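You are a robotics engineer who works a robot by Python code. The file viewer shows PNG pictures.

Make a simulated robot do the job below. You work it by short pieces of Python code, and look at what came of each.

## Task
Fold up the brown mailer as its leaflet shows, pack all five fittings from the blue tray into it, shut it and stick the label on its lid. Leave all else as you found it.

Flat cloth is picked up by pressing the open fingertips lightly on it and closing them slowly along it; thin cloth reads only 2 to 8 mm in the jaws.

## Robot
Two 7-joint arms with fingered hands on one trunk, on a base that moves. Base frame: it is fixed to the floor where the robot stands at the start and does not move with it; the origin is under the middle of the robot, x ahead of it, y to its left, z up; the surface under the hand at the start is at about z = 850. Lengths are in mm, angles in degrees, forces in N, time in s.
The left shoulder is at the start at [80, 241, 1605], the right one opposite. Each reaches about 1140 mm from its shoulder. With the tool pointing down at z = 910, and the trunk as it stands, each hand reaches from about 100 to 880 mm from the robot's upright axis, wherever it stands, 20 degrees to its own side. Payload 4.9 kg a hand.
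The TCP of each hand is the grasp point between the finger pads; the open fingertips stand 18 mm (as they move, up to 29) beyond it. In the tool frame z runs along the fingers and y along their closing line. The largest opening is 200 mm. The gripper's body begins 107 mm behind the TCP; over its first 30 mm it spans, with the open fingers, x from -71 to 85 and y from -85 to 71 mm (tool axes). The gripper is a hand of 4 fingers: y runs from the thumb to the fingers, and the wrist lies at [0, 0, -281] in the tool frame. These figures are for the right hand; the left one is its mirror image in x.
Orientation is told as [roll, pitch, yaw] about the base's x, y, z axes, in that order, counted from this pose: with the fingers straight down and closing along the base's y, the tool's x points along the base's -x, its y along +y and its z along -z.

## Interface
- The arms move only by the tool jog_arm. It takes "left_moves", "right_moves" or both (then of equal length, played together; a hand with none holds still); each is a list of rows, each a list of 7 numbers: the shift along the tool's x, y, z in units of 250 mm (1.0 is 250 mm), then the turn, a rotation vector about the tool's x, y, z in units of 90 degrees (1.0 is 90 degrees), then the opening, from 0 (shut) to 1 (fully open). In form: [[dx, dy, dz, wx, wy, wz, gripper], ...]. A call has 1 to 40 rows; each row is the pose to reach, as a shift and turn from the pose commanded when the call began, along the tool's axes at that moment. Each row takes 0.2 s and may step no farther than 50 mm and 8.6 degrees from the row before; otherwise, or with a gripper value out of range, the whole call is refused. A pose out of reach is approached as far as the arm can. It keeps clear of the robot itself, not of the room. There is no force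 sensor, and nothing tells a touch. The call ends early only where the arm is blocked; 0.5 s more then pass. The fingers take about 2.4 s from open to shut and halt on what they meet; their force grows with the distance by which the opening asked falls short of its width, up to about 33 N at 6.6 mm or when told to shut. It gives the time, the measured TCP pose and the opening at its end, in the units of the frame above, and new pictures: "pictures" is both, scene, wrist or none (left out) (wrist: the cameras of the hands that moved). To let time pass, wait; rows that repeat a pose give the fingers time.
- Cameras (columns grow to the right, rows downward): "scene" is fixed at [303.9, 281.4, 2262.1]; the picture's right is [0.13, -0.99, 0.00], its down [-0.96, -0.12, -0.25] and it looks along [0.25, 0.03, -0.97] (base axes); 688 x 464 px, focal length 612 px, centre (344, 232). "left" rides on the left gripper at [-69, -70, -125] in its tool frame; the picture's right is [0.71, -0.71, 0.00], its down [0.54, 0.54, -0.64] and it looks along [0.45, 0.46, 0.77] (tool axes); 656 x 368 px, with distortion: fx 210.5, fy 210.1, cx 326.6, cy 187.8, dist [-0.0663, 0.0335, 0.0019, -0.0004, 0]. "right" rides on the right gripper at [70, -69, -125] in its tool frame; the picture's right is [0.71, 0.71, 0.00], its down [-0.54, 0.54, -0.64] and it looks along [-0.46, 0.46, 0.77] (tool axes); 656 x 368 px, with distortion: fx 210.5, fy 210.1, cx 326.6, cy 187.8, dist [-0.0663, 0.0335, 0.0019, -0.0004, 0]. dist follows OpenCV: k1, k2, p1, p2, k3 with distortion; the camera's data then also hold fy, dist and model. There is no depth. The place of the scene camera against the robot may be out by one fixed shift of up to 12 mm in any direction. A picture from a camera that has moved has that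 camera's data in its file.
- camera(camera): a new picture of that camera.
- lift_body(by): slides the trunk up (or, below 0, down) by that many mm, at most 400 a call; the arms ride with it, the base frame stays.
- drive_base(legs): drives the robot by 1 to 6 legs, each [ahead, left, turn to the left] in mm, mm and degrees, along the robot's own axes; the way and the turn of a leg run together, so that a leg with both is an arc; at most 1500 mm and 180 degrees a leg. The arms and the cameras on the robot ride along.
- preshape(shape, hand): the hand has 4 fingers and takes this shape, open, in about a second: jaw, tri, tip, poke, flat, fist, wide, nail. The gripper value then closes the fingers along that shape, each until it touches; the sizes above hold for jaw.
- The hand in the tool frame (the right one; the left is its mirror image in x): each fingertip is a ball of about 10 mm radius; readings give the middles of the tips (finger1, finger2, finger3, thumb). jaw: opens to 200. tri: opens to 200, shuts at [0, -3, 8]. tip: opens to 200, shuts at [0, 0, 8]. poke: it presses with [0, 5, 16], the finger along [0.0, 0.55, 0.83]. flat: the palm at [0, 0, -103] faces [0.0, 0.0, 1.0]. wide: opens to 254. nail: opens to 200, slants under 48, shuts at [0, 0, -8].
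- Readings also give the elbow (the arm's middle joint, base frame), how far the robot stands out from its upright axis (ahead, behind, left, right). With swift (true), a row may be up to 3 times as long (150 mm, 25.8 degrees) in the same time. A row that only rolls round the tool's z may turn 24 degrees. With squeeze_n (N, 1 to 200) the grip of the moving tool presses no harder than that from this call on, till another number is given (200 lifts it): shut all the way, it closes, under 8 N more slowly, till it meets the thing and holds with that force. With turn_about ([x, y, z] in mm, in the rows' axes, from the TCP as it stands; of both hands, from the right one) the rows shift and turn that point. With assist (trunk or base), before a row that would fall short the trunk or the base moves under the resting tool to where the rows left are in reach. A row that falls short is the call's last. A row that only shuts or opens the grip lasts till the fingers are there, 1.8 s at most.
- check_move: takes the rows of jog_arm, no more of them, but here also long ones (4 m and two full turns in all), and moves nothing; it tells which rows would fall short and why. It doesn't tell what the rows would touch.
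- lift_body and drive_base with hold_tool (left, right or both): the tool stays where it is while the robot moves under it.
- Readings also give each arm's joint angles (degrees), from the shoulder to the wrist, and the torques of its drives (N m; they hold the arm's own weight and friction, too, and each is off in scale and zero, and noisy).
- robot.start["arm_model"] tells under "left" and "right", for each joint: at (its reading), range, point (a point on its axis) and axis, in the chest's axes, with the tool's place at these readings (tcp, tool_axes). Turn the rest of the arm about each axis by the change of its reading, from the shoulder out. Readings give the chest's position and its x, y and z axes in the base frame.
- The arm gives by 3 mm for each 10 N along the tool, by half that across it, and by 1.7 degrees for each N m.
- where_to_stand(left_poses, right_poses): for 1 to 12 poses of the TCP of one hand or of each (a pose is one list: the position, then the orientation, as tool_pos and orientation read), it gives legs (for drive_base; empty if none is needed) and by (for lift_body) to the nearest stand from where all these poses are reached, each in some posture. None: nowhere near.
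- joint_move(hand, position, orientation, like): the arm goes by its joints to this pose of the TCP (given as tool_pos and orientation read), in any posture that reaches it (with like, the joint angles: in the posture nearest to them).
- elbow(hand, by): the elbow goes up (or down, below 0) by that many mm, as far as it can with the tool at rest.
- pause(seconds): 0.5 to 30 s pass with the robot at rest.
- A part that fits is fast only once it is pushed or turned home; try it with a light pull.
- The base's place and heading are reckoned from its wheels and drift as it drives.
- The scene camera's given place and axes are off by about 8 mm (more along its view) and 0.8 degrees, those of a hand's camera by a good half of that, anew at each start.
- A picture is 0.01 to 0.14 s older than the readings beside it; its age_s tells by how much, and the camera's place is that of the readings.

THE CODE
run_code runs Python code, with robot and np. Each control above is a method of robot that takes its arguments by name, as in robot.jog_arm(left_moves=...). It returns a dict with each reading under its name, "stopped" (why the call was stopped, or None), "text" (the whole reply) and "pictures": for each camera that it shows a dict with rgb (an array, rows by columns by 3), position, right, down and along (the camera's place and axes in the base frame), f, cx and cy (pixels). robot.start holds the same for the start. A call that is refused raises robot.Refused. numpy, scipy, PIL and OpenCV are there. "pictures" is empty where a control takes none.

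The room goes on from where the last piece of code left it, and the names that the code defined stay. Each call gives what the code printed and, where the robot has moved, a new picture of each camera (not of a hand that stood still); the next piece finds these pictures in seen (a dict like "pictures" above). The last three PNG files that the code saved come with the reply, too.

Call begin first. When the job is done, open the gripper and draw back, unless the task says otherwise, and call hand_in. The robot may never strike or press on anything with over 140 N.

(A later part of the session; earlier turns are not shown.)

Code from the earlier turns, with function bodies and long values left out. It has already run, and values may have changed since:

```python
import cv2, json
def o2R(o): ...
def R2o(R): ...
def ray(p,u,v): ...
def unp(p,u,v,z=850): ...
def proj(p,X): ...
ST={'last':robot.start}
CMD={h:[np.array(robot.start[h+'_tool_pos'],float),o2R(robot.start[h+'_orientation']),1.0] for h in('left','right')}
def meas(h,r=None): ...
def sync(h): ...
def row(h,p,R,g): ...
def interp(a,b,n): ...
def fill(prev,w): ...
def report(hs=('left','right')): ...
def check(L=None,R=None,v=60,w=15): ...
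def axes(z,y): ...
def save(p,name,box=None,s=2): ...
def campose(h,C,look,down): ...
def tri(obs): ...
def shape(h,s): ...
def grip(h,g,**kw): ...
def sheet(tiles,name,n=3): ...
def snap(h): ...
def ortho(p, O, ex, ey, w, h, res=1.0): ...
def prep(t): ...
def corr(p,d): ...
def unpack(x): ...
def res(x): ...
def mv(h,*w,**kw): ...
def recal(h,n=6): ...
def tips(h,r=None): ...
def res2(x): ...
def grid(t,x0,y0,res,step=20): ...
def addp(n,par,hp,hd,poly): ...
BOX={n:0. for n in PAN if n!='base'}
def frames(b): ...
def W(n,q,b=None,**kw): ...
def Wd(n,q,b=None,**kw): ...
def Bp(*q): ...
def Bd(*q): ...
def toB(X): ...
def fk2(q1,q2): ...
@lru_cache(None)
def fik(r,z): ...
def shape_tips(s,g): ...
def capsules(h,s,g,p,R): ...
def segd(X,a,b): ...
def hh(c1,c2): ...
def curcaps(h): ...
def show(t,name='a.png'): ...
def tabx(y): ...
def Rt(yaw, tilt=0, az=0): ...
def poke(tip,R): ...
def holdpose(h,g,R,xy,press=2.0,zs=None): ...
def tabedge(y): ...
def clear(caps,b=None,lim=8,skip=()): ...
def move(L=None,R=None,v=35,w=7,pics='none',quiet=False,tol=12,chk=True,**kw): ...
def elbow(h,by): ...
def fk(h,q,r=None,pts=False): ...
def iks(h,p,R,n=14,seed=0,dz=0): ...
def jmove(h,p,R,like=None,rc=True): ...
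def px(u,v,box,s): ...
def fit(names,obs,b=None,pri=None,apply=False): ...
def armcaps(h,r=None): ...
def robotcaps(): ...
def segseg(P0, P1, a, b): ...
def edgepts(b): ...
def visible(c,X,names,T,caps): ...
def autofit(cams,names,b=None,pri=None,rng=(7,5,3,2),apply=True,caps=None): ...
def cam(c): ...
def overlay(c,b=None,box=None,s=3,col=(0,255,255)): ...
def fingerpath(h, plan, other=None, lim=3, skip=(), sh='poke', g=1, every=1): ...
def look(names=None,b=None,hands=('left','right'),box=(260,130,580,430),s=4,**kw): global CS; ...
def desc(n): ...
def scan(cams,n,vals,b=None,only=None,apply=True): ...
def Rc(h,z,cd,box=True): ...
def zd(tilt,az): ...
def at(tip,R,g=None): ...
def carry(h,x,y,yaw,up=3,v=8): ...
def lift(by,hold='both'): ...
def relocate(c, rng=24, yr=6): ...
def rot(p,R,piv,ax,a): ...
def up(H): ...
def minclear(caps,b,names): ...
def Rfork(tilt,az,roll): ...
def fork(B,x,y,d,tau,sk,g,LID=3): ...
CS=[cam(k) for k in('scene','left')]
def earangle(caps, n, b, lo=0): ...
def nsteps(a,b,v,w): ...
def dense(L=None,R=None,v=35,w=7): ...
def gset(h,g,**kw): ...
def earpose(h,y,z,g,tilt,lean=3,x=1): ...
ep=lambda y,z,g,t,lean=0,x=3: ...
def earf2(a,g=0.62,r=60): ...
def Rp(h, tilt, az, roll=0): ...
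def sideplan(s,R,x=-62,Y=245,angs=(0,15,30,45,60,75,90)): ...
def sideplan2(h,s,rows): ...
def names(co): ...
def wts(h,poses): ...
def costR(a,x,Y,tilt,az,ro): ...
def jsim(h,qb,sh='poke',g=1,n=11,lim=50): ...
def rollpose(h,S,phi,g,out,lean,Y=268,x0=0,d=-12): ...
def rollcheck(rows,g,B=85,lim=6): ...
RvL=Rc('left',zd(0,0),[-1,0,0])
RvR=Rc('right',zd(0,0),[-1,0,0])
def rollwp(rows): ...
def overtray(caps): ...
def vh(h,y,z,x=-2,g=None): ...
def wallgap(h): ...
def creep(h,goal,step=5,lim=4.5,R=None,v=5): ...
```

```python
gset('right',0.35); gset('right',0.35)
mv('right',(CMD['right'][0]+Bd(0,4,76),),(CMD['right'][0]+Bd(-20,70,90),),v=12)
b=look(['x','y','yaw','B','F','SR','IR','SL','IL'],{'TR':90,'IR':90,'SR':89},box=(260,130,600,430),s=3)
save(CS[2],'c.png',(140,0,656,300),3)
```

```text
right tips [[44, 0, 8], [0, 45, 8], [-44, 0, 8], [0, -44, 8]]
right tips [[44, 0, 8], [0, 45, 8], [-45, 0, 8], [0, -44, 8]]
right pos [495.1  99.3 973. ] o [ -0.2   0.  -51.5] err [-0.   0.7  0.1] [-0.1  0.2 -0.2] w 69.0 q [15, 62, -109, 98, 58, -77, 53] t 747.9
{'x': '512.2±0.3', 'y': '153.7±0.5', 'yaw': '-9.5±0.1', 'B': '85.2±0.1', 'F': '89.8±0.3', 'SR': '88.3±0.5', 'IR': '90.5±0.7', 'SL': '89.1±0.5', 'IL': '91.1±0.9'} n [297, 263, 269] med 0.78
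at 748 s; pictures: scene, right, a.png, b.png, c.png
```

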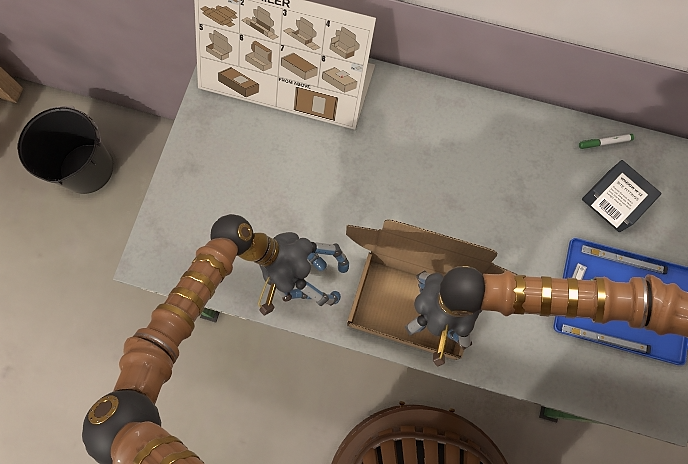

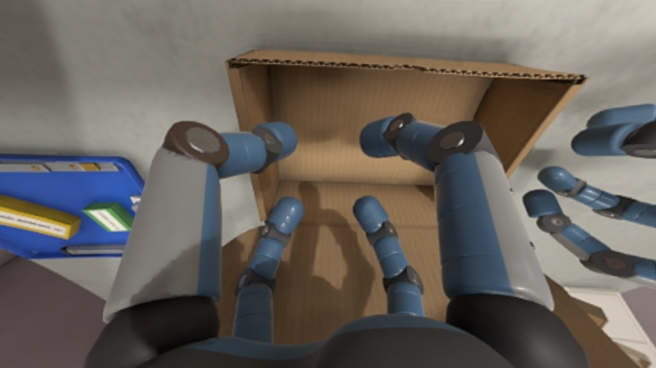

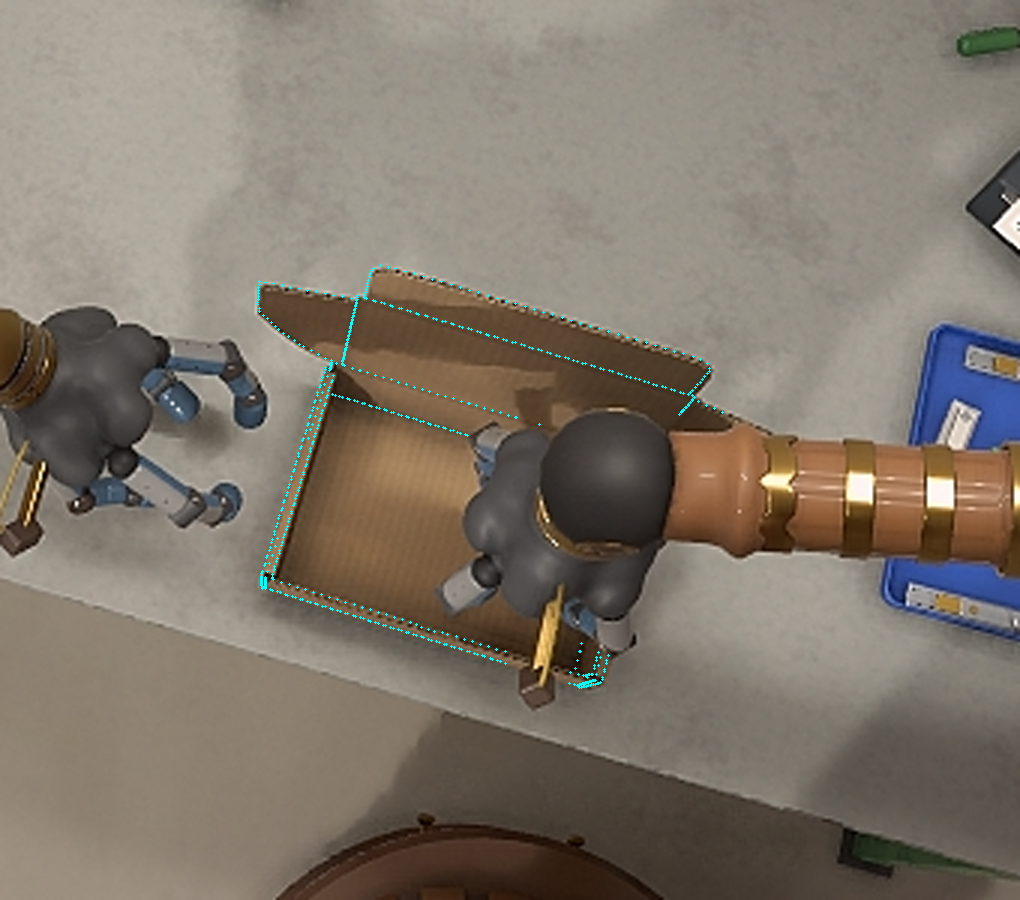

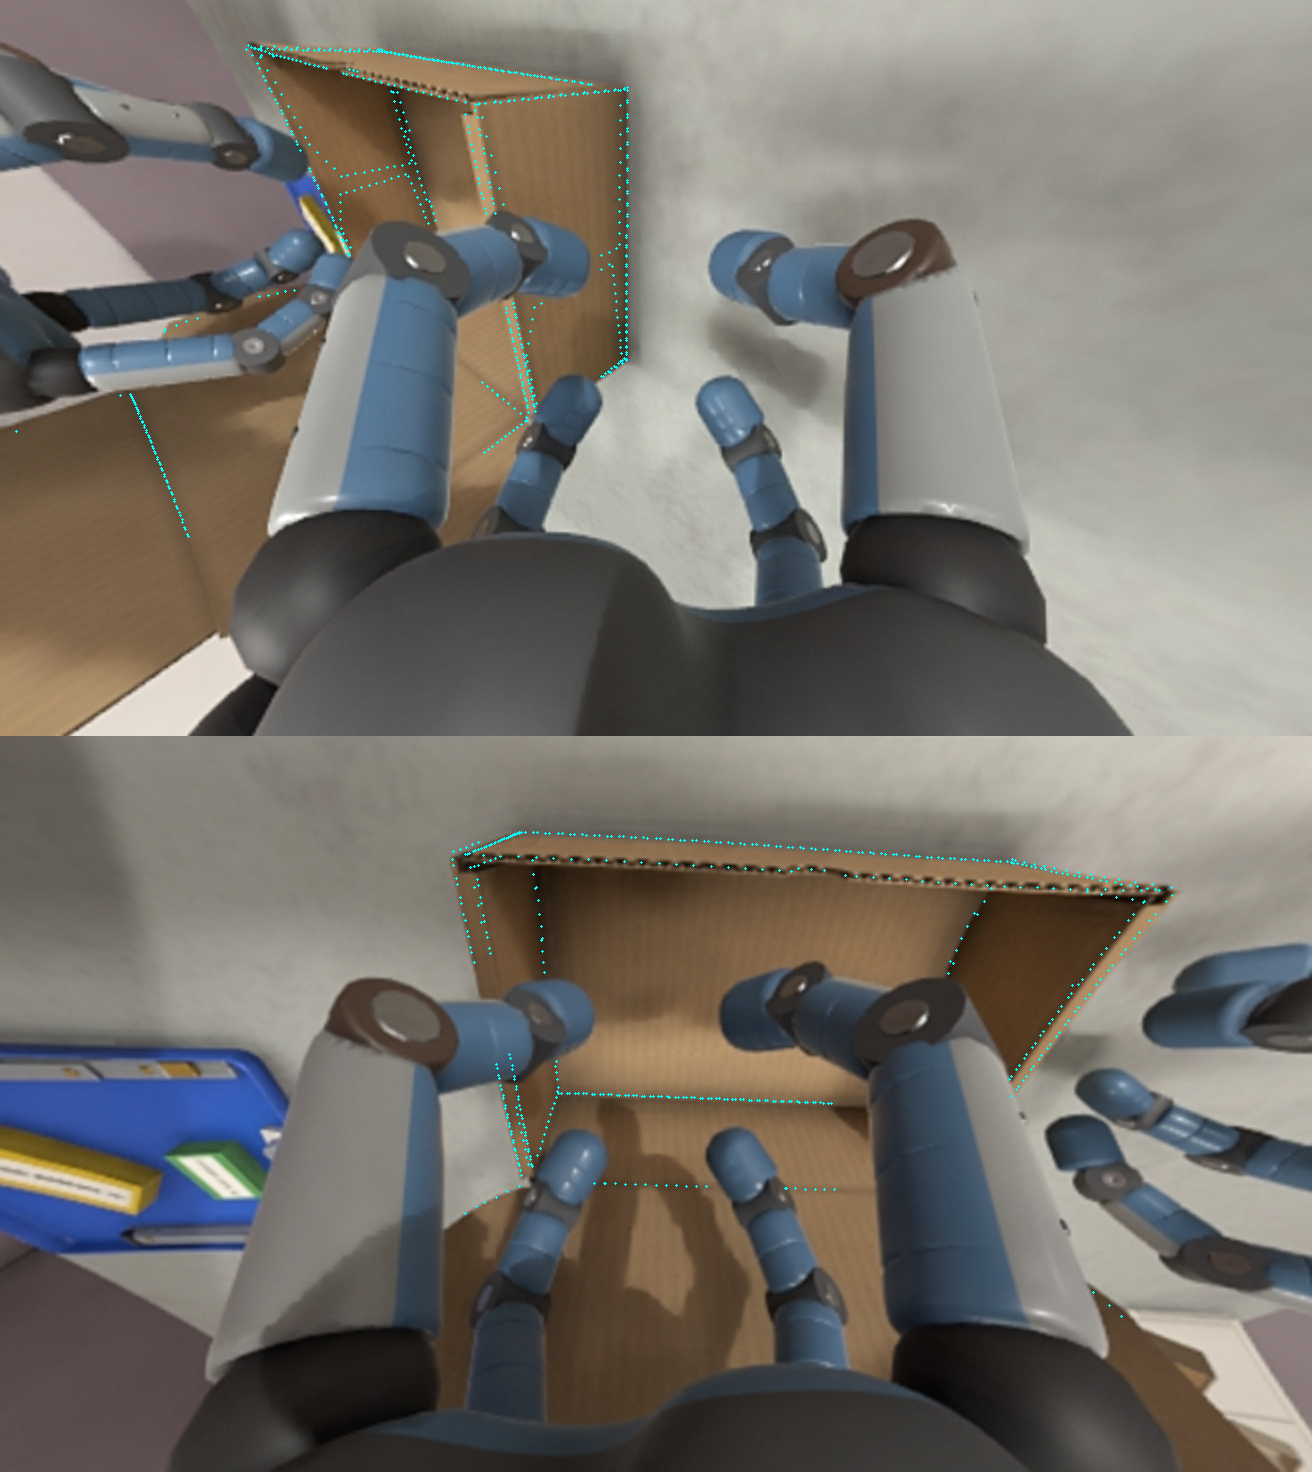

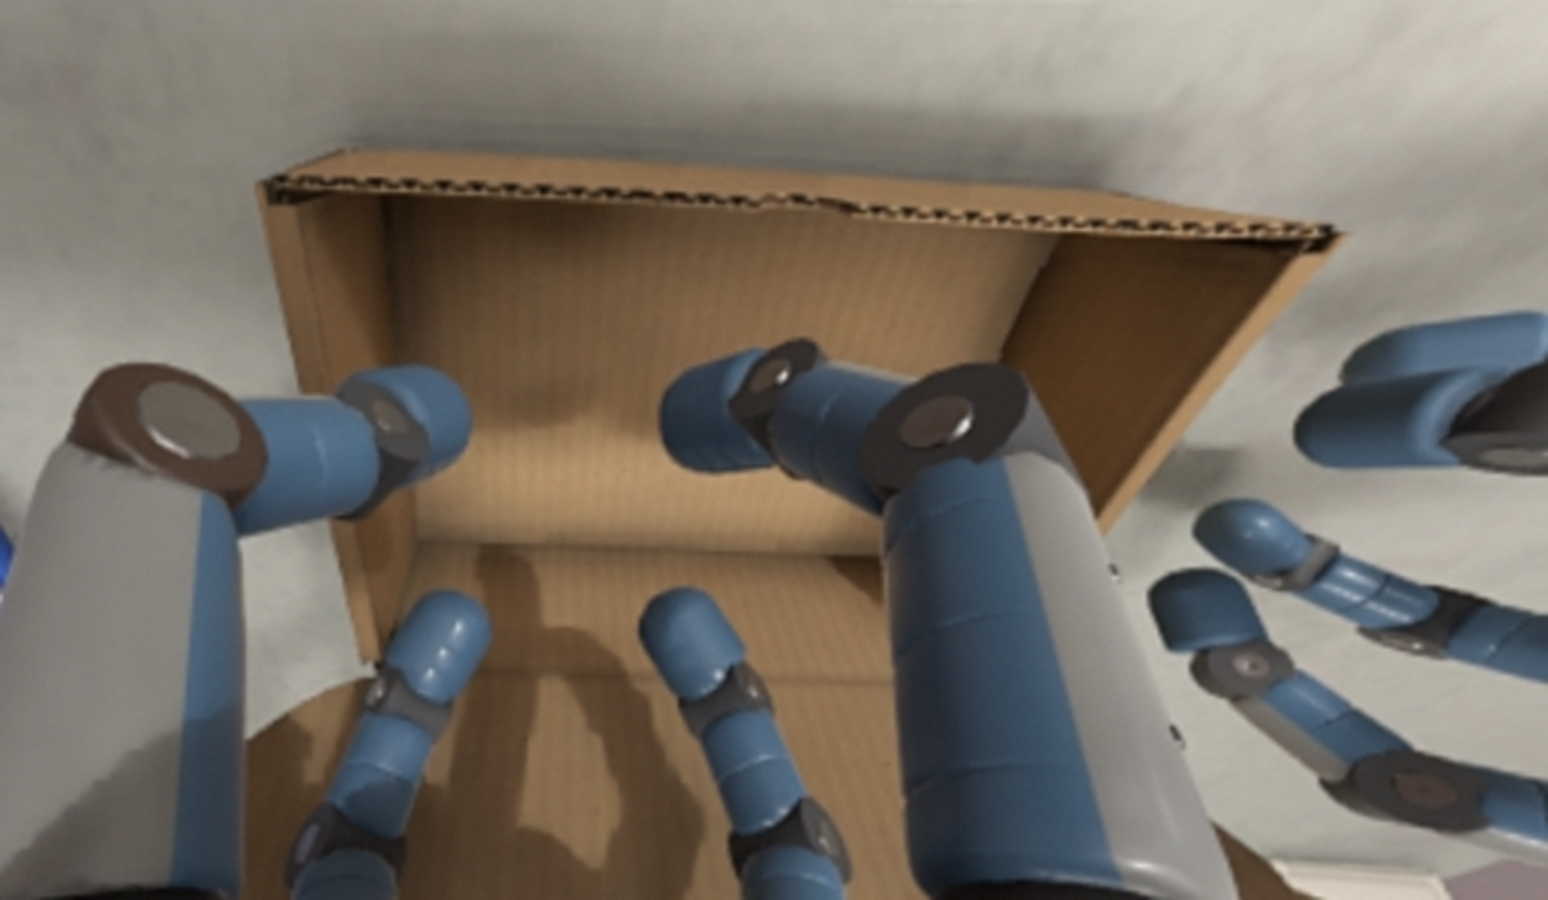

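```python
BOX.update(SL=89,SR=89,TL=90,TR=90,IL=91,IR=91)
move(L=[(CMD['left'][0]+[-10,70,60],),([500,540,1030],RvL)],R=[(CMD['right'][0]+Bd(-30,-30,50),),([470,-150,1030],)],v=30)
gset('right',1); gset('right',1)
VT=[]
for p_ in ([580,-260,1000],[580,-380,1000]):
    mv('right',(p_,RvR),v=30); VT.append(cam('right'))
cS=cam('scene')
show(np.vstack([cv2.resize(c['rgb'],None,fx=2,fy=2,interpolation=cv2.INTER_CUBIC) for c in VT]),'a.png')
```

```text
left pos [ 500.9  540.1 1032.1] o [ 1.000e-01 -1.000e-01 -1.424e+02] err [0.9 0.1 2.1] [-0.1  0.  -0.1] w 71.3 q [84, 83, -122, 106, 72, -62, -24] t 751.3
right pos [ 469.2 -151.  1029.2] o [ -0.1   0.  -51.5] err [-0.8 -1.  -0.8] [-0.1  0.1 -0.2] w 69.0 q [49, 74, -122, 123, 58, -74, 45] t 751.3
right tips [[110, 0, 7], [0, 110, 8], [-110, 0, 8], [-1, -110, 8]]
right tips [[110, 0, 7], [0, 110, 8], [-110, 0, 8], [-1, -110, 8]]
right pos [ 580.8 -260.7  999.3] o [  0.    0.  -52.3] err [ 0.8 -0.7 -0.7] [0. 0. 0.] w 199.0 q [54, 77, -121, 106, 67, -65, 24] t 755.8
right pos [ 582.1 -381.1 1000.3] o [  0.    0.  -52.3] err [ 2.1 -1.1  0.3] [0. 0. 0.] w 199.0 q [63, 80, -123, 103, 71, -60, 10] t 757.7
at 758 s; pictures: scene, right, left, a.png
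```

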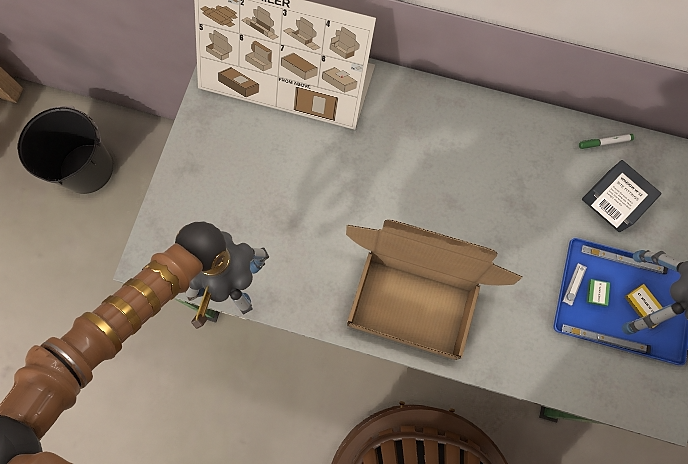

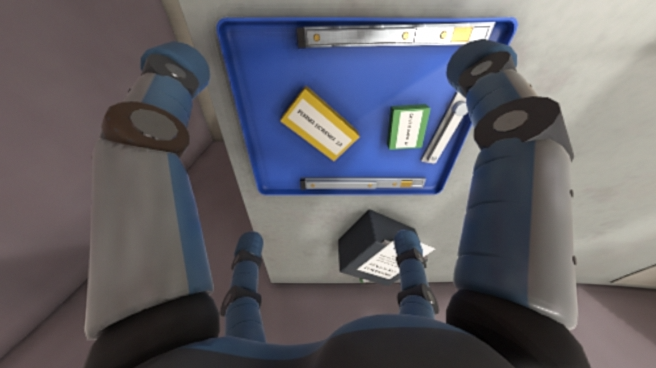

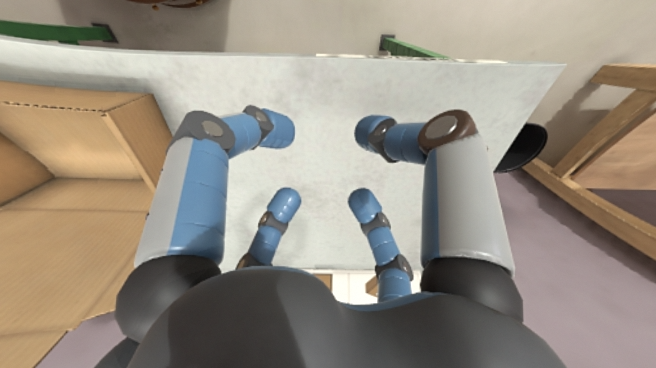

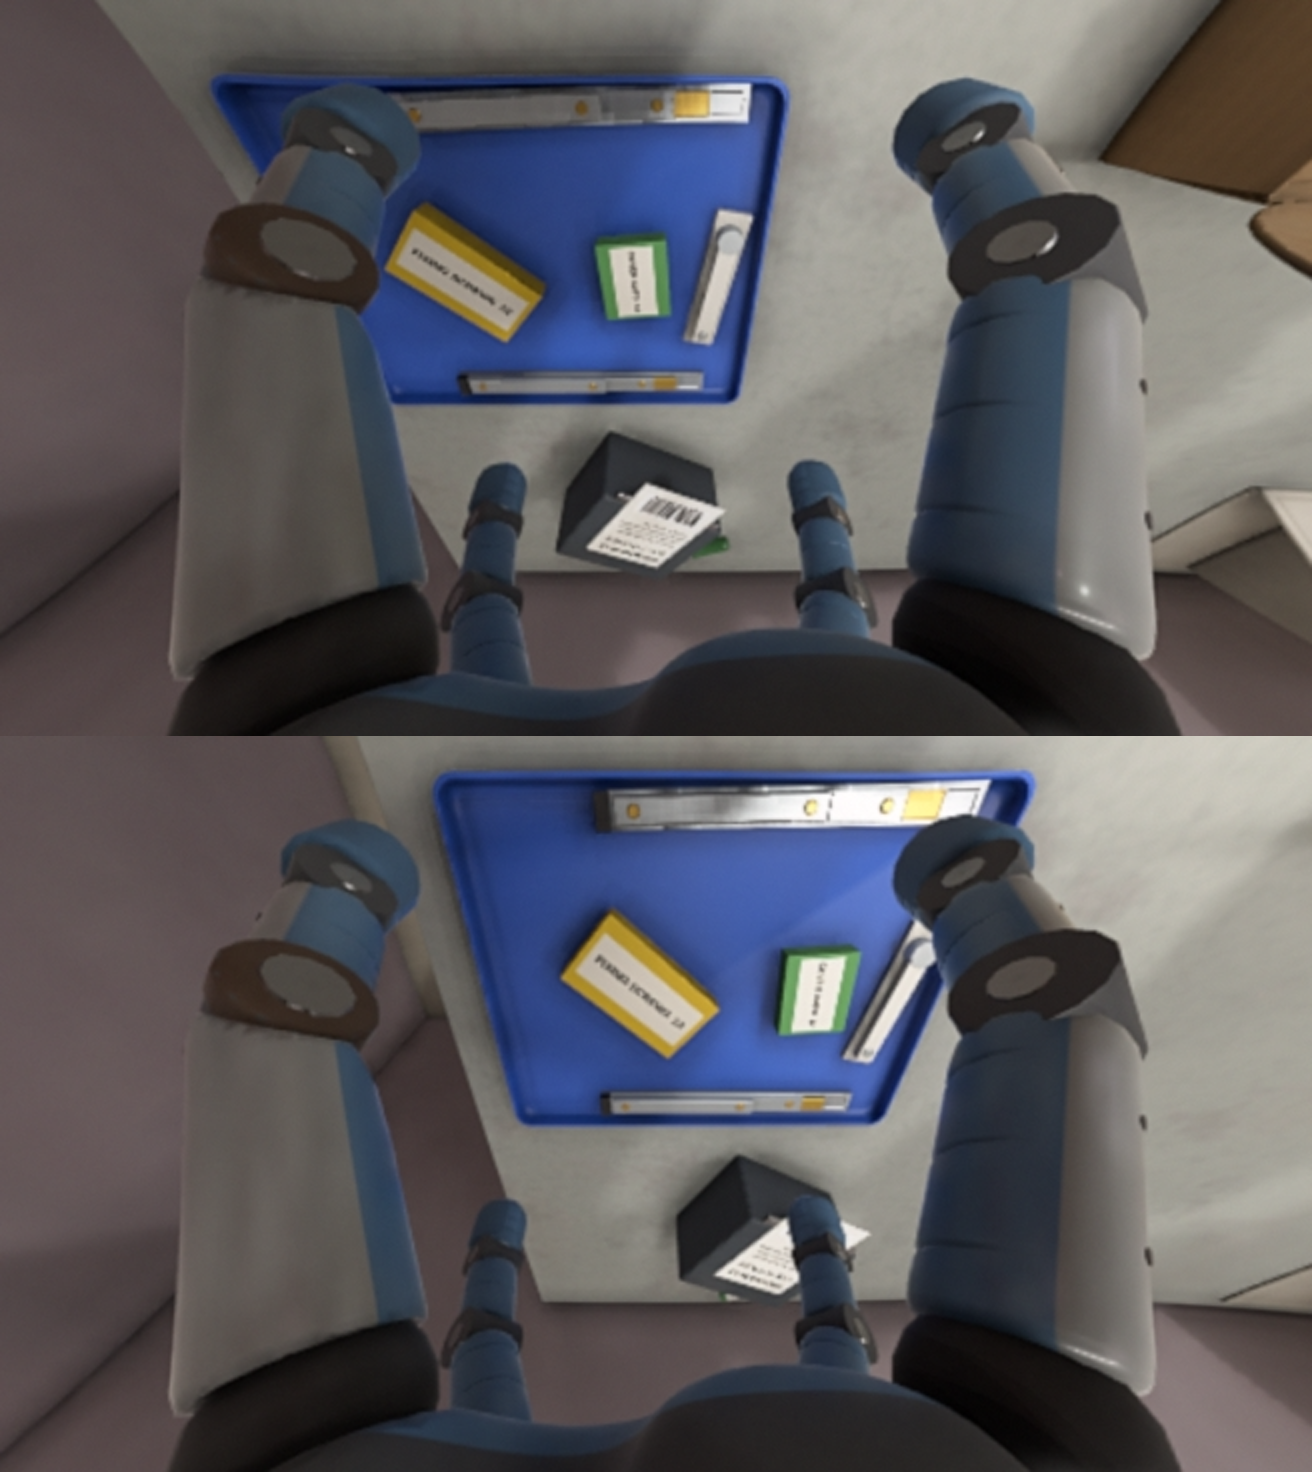

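```python
def t2(a,b): 
    return tri([(VT[0],a[0]/2-.25,a[1]/2-.25),(VT[1],b[0]/2-.25,(b[1]-736)/2-.25)])
for n,a,b_ in [('yel1',(385,265),(561,977)),('yel2',(510,341),(669,1058)),('yel3',(544,297),(719,1009)),('grn1',(607,320),(778,1034)),('grn2',(671,316),(843,1030)),('riv near',(581,107),(811,806)),('riv near2',(657,105),(887,806)),('riv near0',(416,116),(633,811)),('riv far',(593,386),(739,1107)),('riv far0',(483,386),(625,1107)),('hdl screw',(703,336),(868,1053)),('hdl knob',(729,239),(921,953)),('disp foot',(611,433),(739,1157)),('disp top',(556,552),(679,1281)),('label corner',(724,511),(871,1233)),('label c2',(586,546),(714,1276)),('tray c',(738,400),(878,1121))]:
    print(n,t2(a,b_))
```

```text
yel1 (array([ 573.54291415, -434.50315811,  869.86456869]), [0.5, 0.5])
yel2 (array([ 644.2389632 , -374.74981101,  867.5272827 ]), [0.3, 0.3])
yel3 (array([ 610.45455937, -337.98235765,  869.58252513]), [1.0, 1.0])
grn1 (array([ 633.27558234, -298.86060115,  871.56699045]), [1.0, 1.0])
grn2 (array([ 636.34859378, -254.21472849,  870.99246964]), [1.2, 1.2])
riv near (array([ 505.00294455, -286.98747146,  867.02111282]), [0.8, 0.8])
riv near2 (array([ 509.97979002, -247.36957572,  864.21878461]), [0.7, 0.7])
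riv near0 (array([ 496.09867071, -376.48452361,  863.94045533]), [1.0, 1.0])
riv far (array([ 699.35777468, -324.67009703,  863.95738847]), [0.1, 0.1])
riv far0 (array([ 686.67532672, -414.35824065,  864.13297661]), [0.0, 0.0])
hdl screw (array([ 657.51582535, -233.06600804,  870.06289237]), [0.7, 0.7])
hdl knob (array([ 588.30208646, -212.12666544,  867.80274624]), [0.2, 0.2])
disp foot (array([ 765.1730067 , -323.58803712,  855.87247465]), [0.1, 0.1])
disp top (array([ 851.53508061, -390.08187168,  923.80198527]), [0.4, 0.4])
label corner (array([ 789.35962689, -229.52430882,  931.36268956]), [0.6, 0.6])
label c2 (array([ 840.29660621, -357.4688607 ,  926.79116388]), [1.2, 1.2])
tray c (array([ 733.89572114, -206.88066797,  860.92066032]), [0.6, 0.6])
at 758 s; pictures: none, as the robot has not moved
```

```python
for p_ in ([570,-330,935],[640,-270,935],[520,-270,935]):
    mv('right',(p_,RvR),v=25); VT.append(cam('right'))
def plan_view(c,O,w,h,res,ang=0,grid=20):
    a=np.radians(ang); ex=np.array([np.sin(a),-np.cos(a),0]); ey=np.array([-np.cos(a),-np.sin(a),0])
    im=np.ascontiguousarray(ortho(c,O,ex,ey,w,h,res)[0])
    if grid:
        for gx in np.arange(np.floor((O[0]-300)/grid)*grid,O[0]+300,grid):
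            for gy in np.arange(np.floor((O[1]-300)/grid)*grid,O[1]+300,grid):
                d=np.array([gx,gy,O[2]])-O; u=d@ex/res+(w-1)/2; v=d@ey/res+(h-1)/2
                if 0<=u<w and 0<=v<h:
                    cv2.circle(im,(int(round(u)),int(round(v))),1,(255,0,0),-1)
                    if gx%100==0 and gy%100==0: cv2.putText(im,f'{gx:.0f},{gy:.0f}',(int(u)+3,int(v)-3),0,.45,(255,0,0),1)
    return im
O_=np.array([590,-320,864.])
show(plan_view(VT[2],O_,1100,960,1/3),'a.png'); show(plan_view(VT[3],O_,1100,960,1/3),'b.png'); save(VT[4],'c.png',(120,0,540,300),3)
```

```text
right pos [ 570.5 -329.8  936.1] o [  0.    0.  -52.3] err [0.5 0.2 1.1] [0. 0. 0.] w 199.0 q [58, 74, -126, 99, 64, -59, 15] t 759.1
right pos [ 641.1 -269.8  935.3] o [  0.    0.  -52.3] err [1.1 0.2 0.3] [0. 0. 0.] w 199.0 q [48, 71, -120, 89, 69, -61, 14] t 760.8
right pos [ 519.8 -270.4  935.5] o [  0.2  -0.2 -52.3] err [-0.2 -0.4  0.5] [-0.  -0.3  0. ] w 199.0 q [58, 72, -128, 107, 57, -62, 27] t 762.3
at 762 s; pictures: scene, right, a.png, b.png, c.png
```

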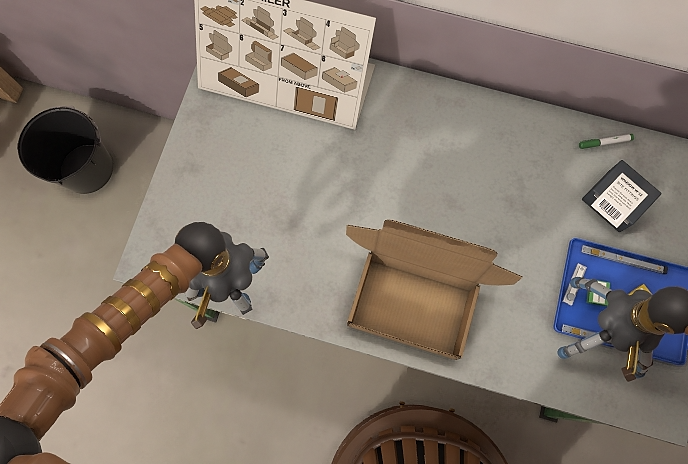

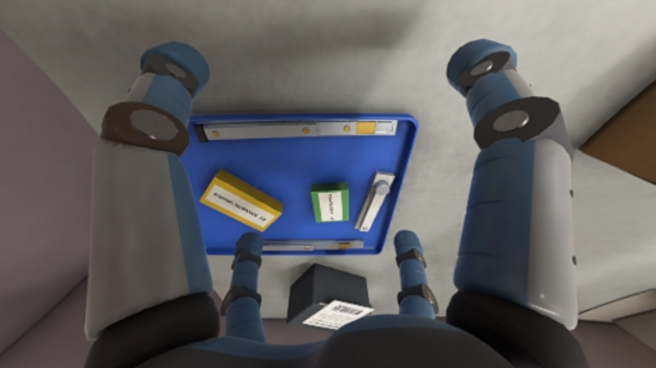

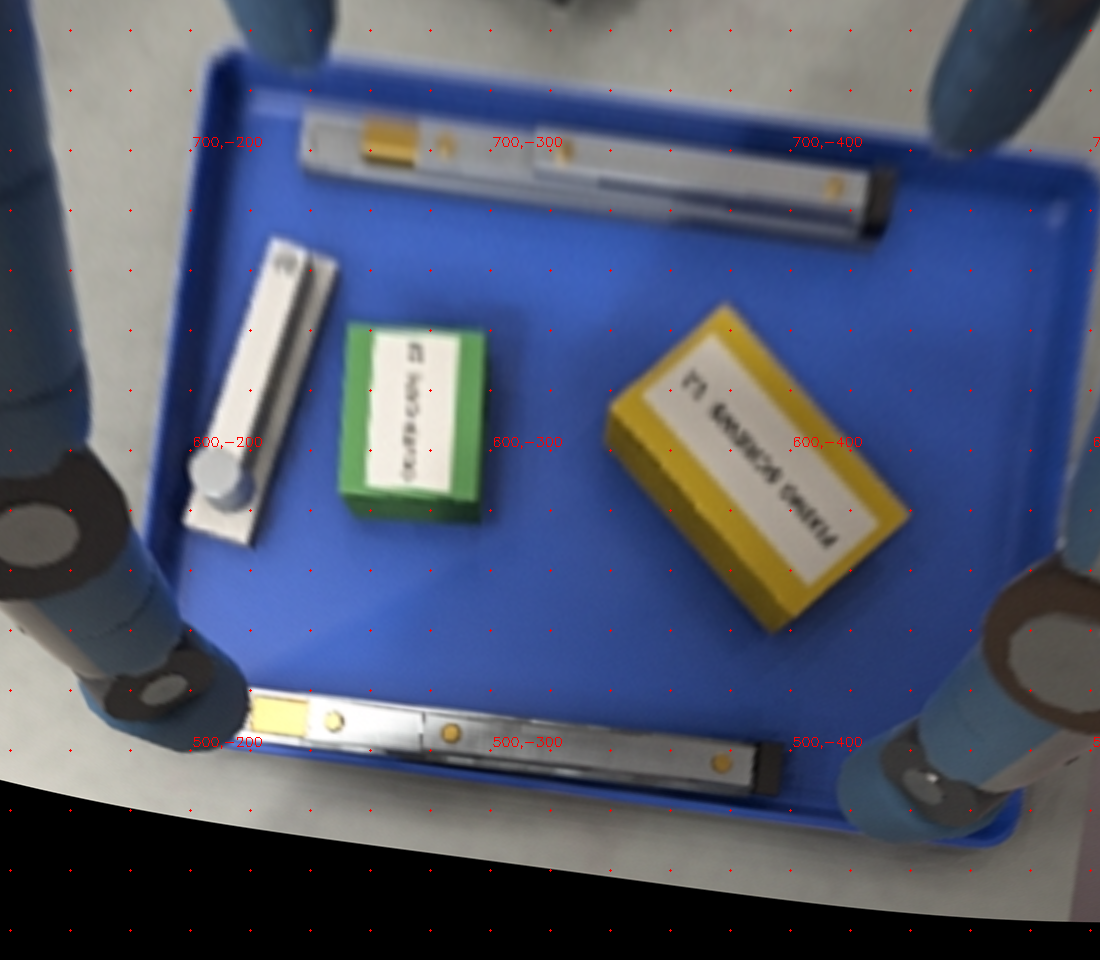

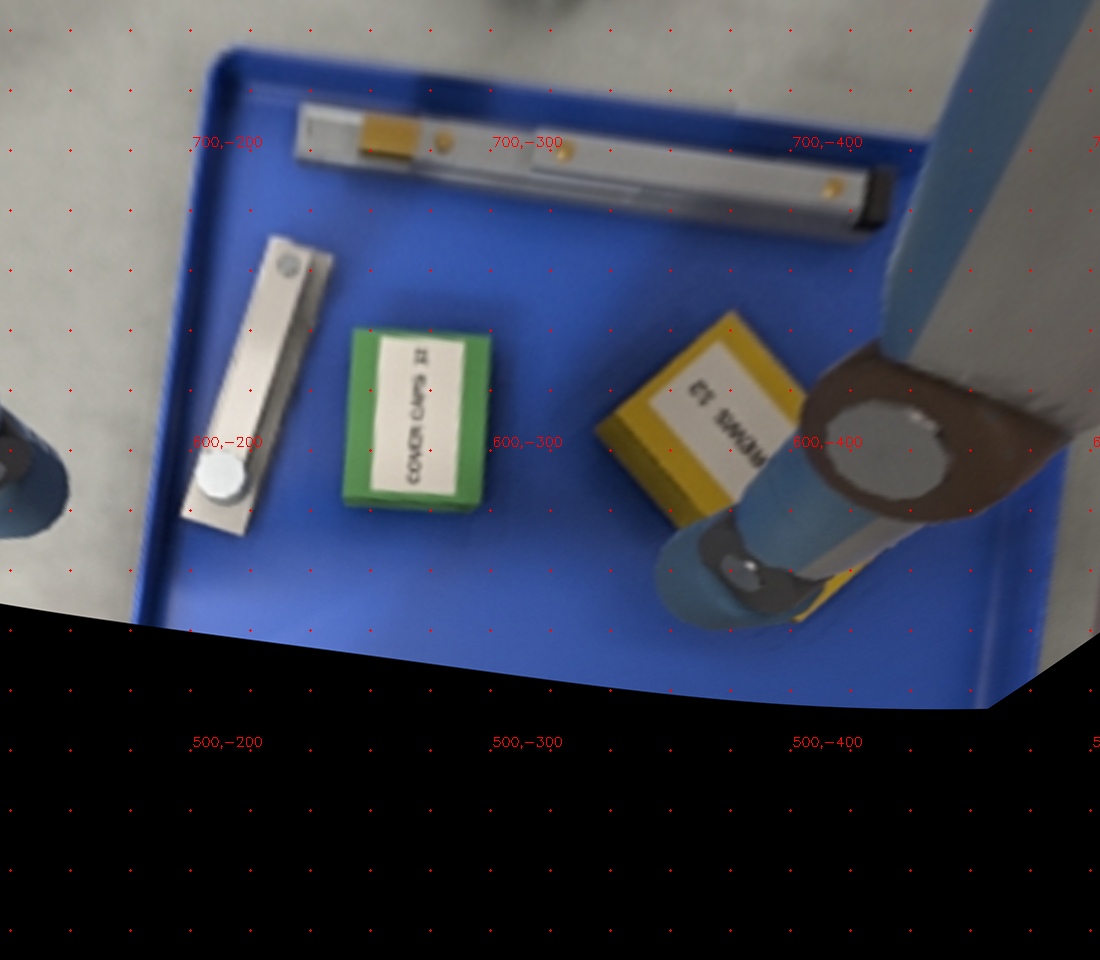

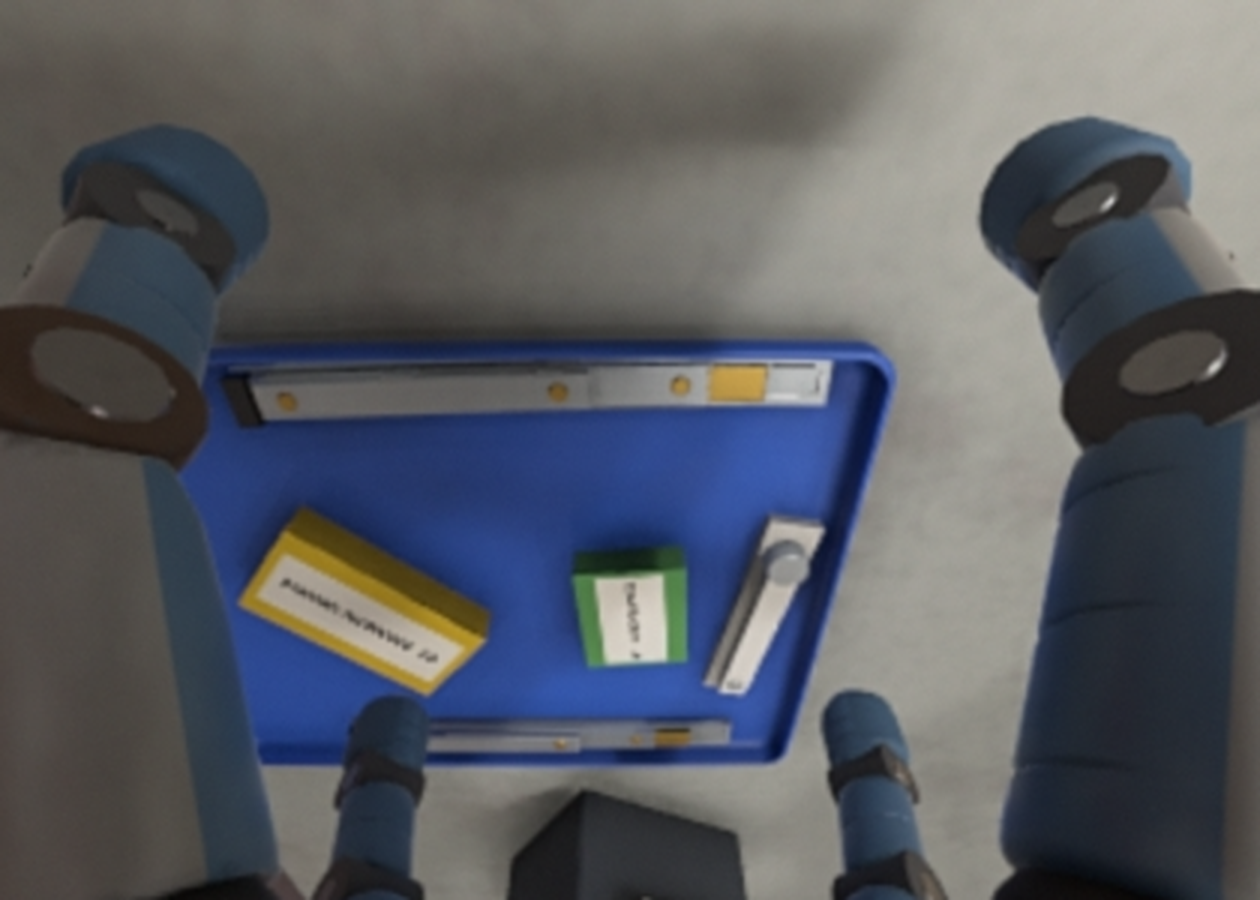

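```python
def pv(c,u,v): 
    X=np.array([590+(479.5-v)/3,-320-(u-549.5)/3,864]); return (c,*proj(c,X[None])[0])
def tab(a,b_): X,e=tri([pv(VT[2],*a),pv(VT[3],*b_)]); return X.round(1),e[0]
for n,a,b_ in [('g1',(349,323),(354,328)),('g2',(487,330),(492,336)),('g3',(479,501),(482,503)),('g4',(340,493),(343,496)),('y1',(726,303),(733,311)),('y2',(609,409),(616,414)),('y2b',(606,440),(596,432)),('h1',(185,523),(180,515)),('h2',(252,545),(244,536)),('h3',(272,237),(272,236)),('h4',(340,262),(333,255)),('hs',(285,262),(288,265)),('hk',(217,472),(222,476)),('fr1',(566,152),(565,151)),('fr2',(835,187),(833,187)),('fr0',(446,146),(444,143)),('fend',(303,112),(298,103))]: print(n,tab(a,b_))
for n,a in [('y1',(726,303)),('y2',(609,409)),('y3',(790,619)),('y4',(909,515))]: c,u,v=pv(VT[2],*a); print(n,unp(c,u,v,871).round(1))
for n,a in [('n1',(451,733)),('n2',(722,763)),('n0',(335,721)),('ne1',(782,744)),('ne2',(778,795)),('ni',(600,728)),('no',(600,780)),('rim',(600,801)),('rim',(320,765))]: c,u,v=pv(VT[2],*a); print(n,unp(c,u,v,864).round(1))
c=VT[4]
for n,a in [('n0',(681,385)),('n1',(558,392)),('n2',(288,402)),('end a',(830,361)),('end b',(827,405)),('cap',(222,378)),('cap',(240,426))]: print(n,unp(c,120+a[0]/3-.33,a[1]/3-.33,862).round(1))
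for g in (0.15,0.3,0.45):
  for lean in (0,15):
    Rq=Rc('right',zd(lean,0),[-1,0,0]); okx=[x for x in range(-40,60,4) if not {k:v for k,v in clear(capsules('right','jaw',g,at(Bp(x,0,14),Rq)[0],Rq),BOX,2,('base','table')).items()}]
    print(g,lean,okx[0],okx[-1])
```

```text
g1 (array([ 638. , -254.8,  868.8]), 0.1)
g2 (array([ 635.3, -299.6,  869.2]), 0.0)
g3 (array([ 581.6, -296.9,  866.4]), 0.2)
g4 (array([ 583.9, -251.2,  866.9]), 0.0)
y1 (array([ 642.3, -376.5,  871.2]), 0.0)
y2 (array([ 609.6, -339.3,  869.8]), 0.3)
y2b (array([ 609.1, -339.6,  854.8]), 0.4)
h1 (array([ 579.2, -194.5,  857.2]), 0.2)
h2 (array([ 572.5, -216.5,  855.2]), 0.1)
h3 (array([ 671.4, -227.3,  863.5]), 0.1)
h4 (array([ 669.5, -247.6,  856.7]), 0.1)
hs (array([ 659.7, -233.1,  866.9]), 0.0)
hk (array([ 590. , -211.6,  868.2]), 0.2)
fr1 (array([ 700.3, -325.5,  863. ]), 0.0)
fr2 (array([ 688.4, -415.5,  863. ]), 0.2)
fr0 (array([ 704.1, -285.1,  861.5]), 0.0)
fend (array([ 721.2, -235.3,  857.2]), 0.3)
y1 [ 642.5 -376.6  871. ]
y2 [ 608.4 -339.   871. ]
y3 [ 540.9 -397.1  871. ]
y4 [ 574.4 -435.4  871. ]
n1 [ 505.5 -287.2  864. ]
n2 [ 495.5 -377.5  864. ]
n0 [ 509.5 -248.5  864. ]
ne1 [ 501.8 -397.5  864. ]
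ne2 [ 484.8 -396.2  864. ]
ni [ 507.2 -336.8  864. ]
no [ 489.8 -336.8  864. ]
rim [ 482.8 -336.8  864. ]
rim [ 494.8 -243.5  864. ]
n0 [ 511.2 -247.3  862. ]
n1 [ 508.1 -287.9  862. ]
n2 [ 498.3 -378.8  862. ]
end a [ 509.1 -198.8  862. ]
end b [ 524.7 -198.7  862. ]
cap [ 486.9 -396.7  862. ]
cap [ 504.3 -399.7  862. ]
0.15 0 -20 16
0.15 15 -4 44
0.3 0 -12 16
0.3 15 0 32
0.45 0 -8 12
0.45 15 4 24
at 762 s; pictures: none, as the robot has not moved
```

```python
def Rw(h,camaz,tilt=0,az=0):
    a=np.radians(camaz); return Rc(h,zd(tilt,az),[np.cos(a),np.sin(a),0],box=False)
def lowpair(h,g,Rq,n=2):
    Tq=np.array([e for nn,a,e,r in capsules(h,'jaw',g,np.zeros(3),Rq) if nn.endswith('tip')]); return Tq[np.argsort(Tq[:,2])[:n]].mean(0)
def wtips(h):
    p_,R_=meas(h)[:2]; return np.array([p_+R_@np.array(t) for t in ST['last'][h+'_fingertips']]).round(1)
an=-6.5; en=np.array([np.cos(np.radians(an)),np.sin(np.radians(an)),0])
Rd=Rw('right',180+an,18,an)
tN=np.array([502.5,-324,872.5])-2*en
gset('right',0.3); gset('right',0.3)
pd=tN-lowpair('right',0.3,Rd)
mv('right',(pd+[0,0,35],Rd),(pd+[0,0,8],),v=15)
print(wtips('right'))
ok=creep('right',pd+[0,0,-4],step=1.5,lim=1.6); print(wtips('right'))
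save(cam('right'),'a.png',(120,0,540,300),3)
```

```text
right tips [[40, 0, 8], [0, 40, 8], [-39, 0, 8], [0, -41, 8]]
right tips [[40, 0, 8], [0, 40, 8], [-40, 0, 8], [0, -41, 8]]
right pos [ 525.8 -327.5  896. ] o [ 12.8 -12.6 -52.8] err [ 1.  -1.  -0.8] [-0.1  0.1  0.1] w 60.6 q [69, 68, -137, 110, 27, -55, 36] t 767.4
[[ 504.7 -296.8  879.7]
 [ 557.9 -303.1  897.1]
 [ 551.6 -358.9  896.8]
 [ 497.9 -353.4  879.5]]
CONTACT at step 1 / 8 [-1.3  1.   0.8]
right pos [ 524.5 -326.5  895.3] o [ 12.8 -12.6 -52.8] err [-0.3  0.  -0. ] [-0.1  0.1  0.1] w 60.6 q [69, 68, -137, 110, 27, -55, 36] t 767.9
[[ 503.4 -295.8  879. ]
 [ 556.6 -302.1  896.4]
 [ 550.3 -357.9  896.1]
 [ 496.6 -352.4  878.8]]
at 768 s; pictures: scene, right, a.png
```

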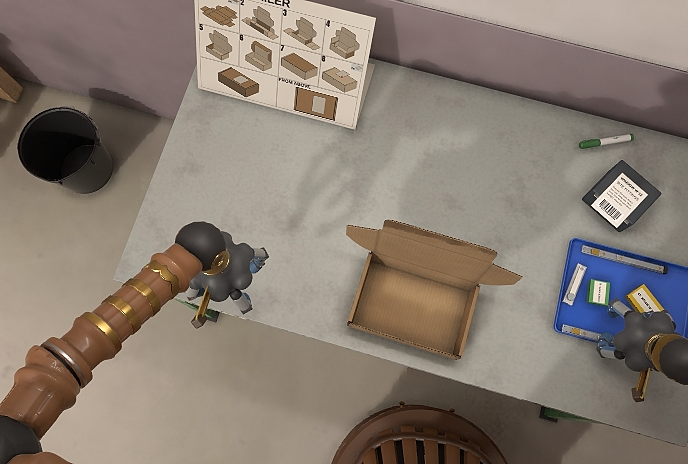

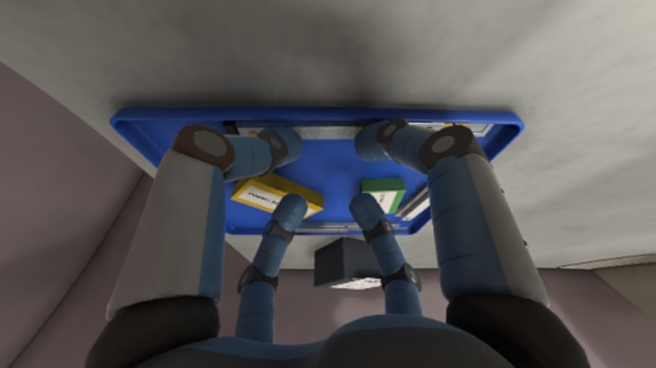

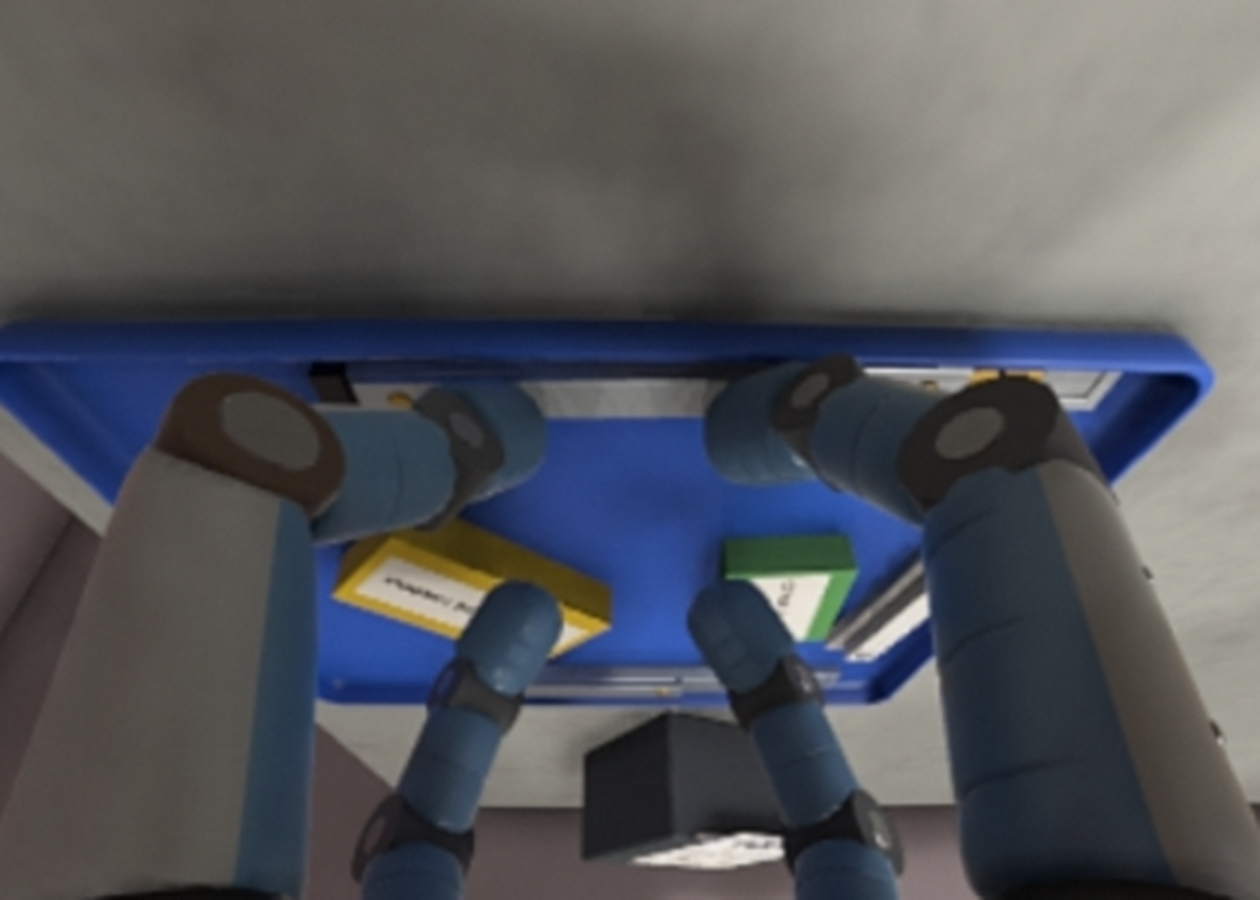

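```python
def touch(h,dmax,step=1.5,lim=2.0,d=(0,0,-1)):
    d=np.array(d,float); p0=CMD[h][0].copy(); log=[]
    for i in range(1,int(np.ceil(dmax/step))+1):
        mv(h,(p0+d*min(i*step,dmax),),quiet=True,tol=60); e=float((CMD[h][0]-meas(h)[0])@d); log.append(round(e,1))
        if e>lim: break
    print('touch',log,'at',meas(h)[0].round(1)); return e>lim
touch('right',12); print(wtips('right'))
mv('right',(CMD['right'][0]+24*en,),v=3); print(wtips('right'))
save(cam('right'),'a.png',(120,0,540,300),3)
```

```text
touch [-0.0, 1.1, 2.5] at [ 525.6 -327.5  893.3]
[[ 504.5 -296.8  877. ]
 [ 557.8 -303.1  894.2]
 [ 551.3 -358.9  894.1]
 [ 498.8 -352.4  877.2]]
right pos [ 547.8 -329.3  891.8] o [ 12.8 -12.6 -52.8] err [-0.8 -0.   1. ] [-0.1  0.1  0.1] w 60.8 q [67, 68, -135, 106, 29, -53, 34] t 772.4
[[ 526.7 -298.6  875.5]
 [ 579.9 -304.9  892.9]
 [ 573.6 -360.7  892.6]
 [ 519.9 -354.4  875.4]]
at 772 s; pictures: scene, right, a.png
```

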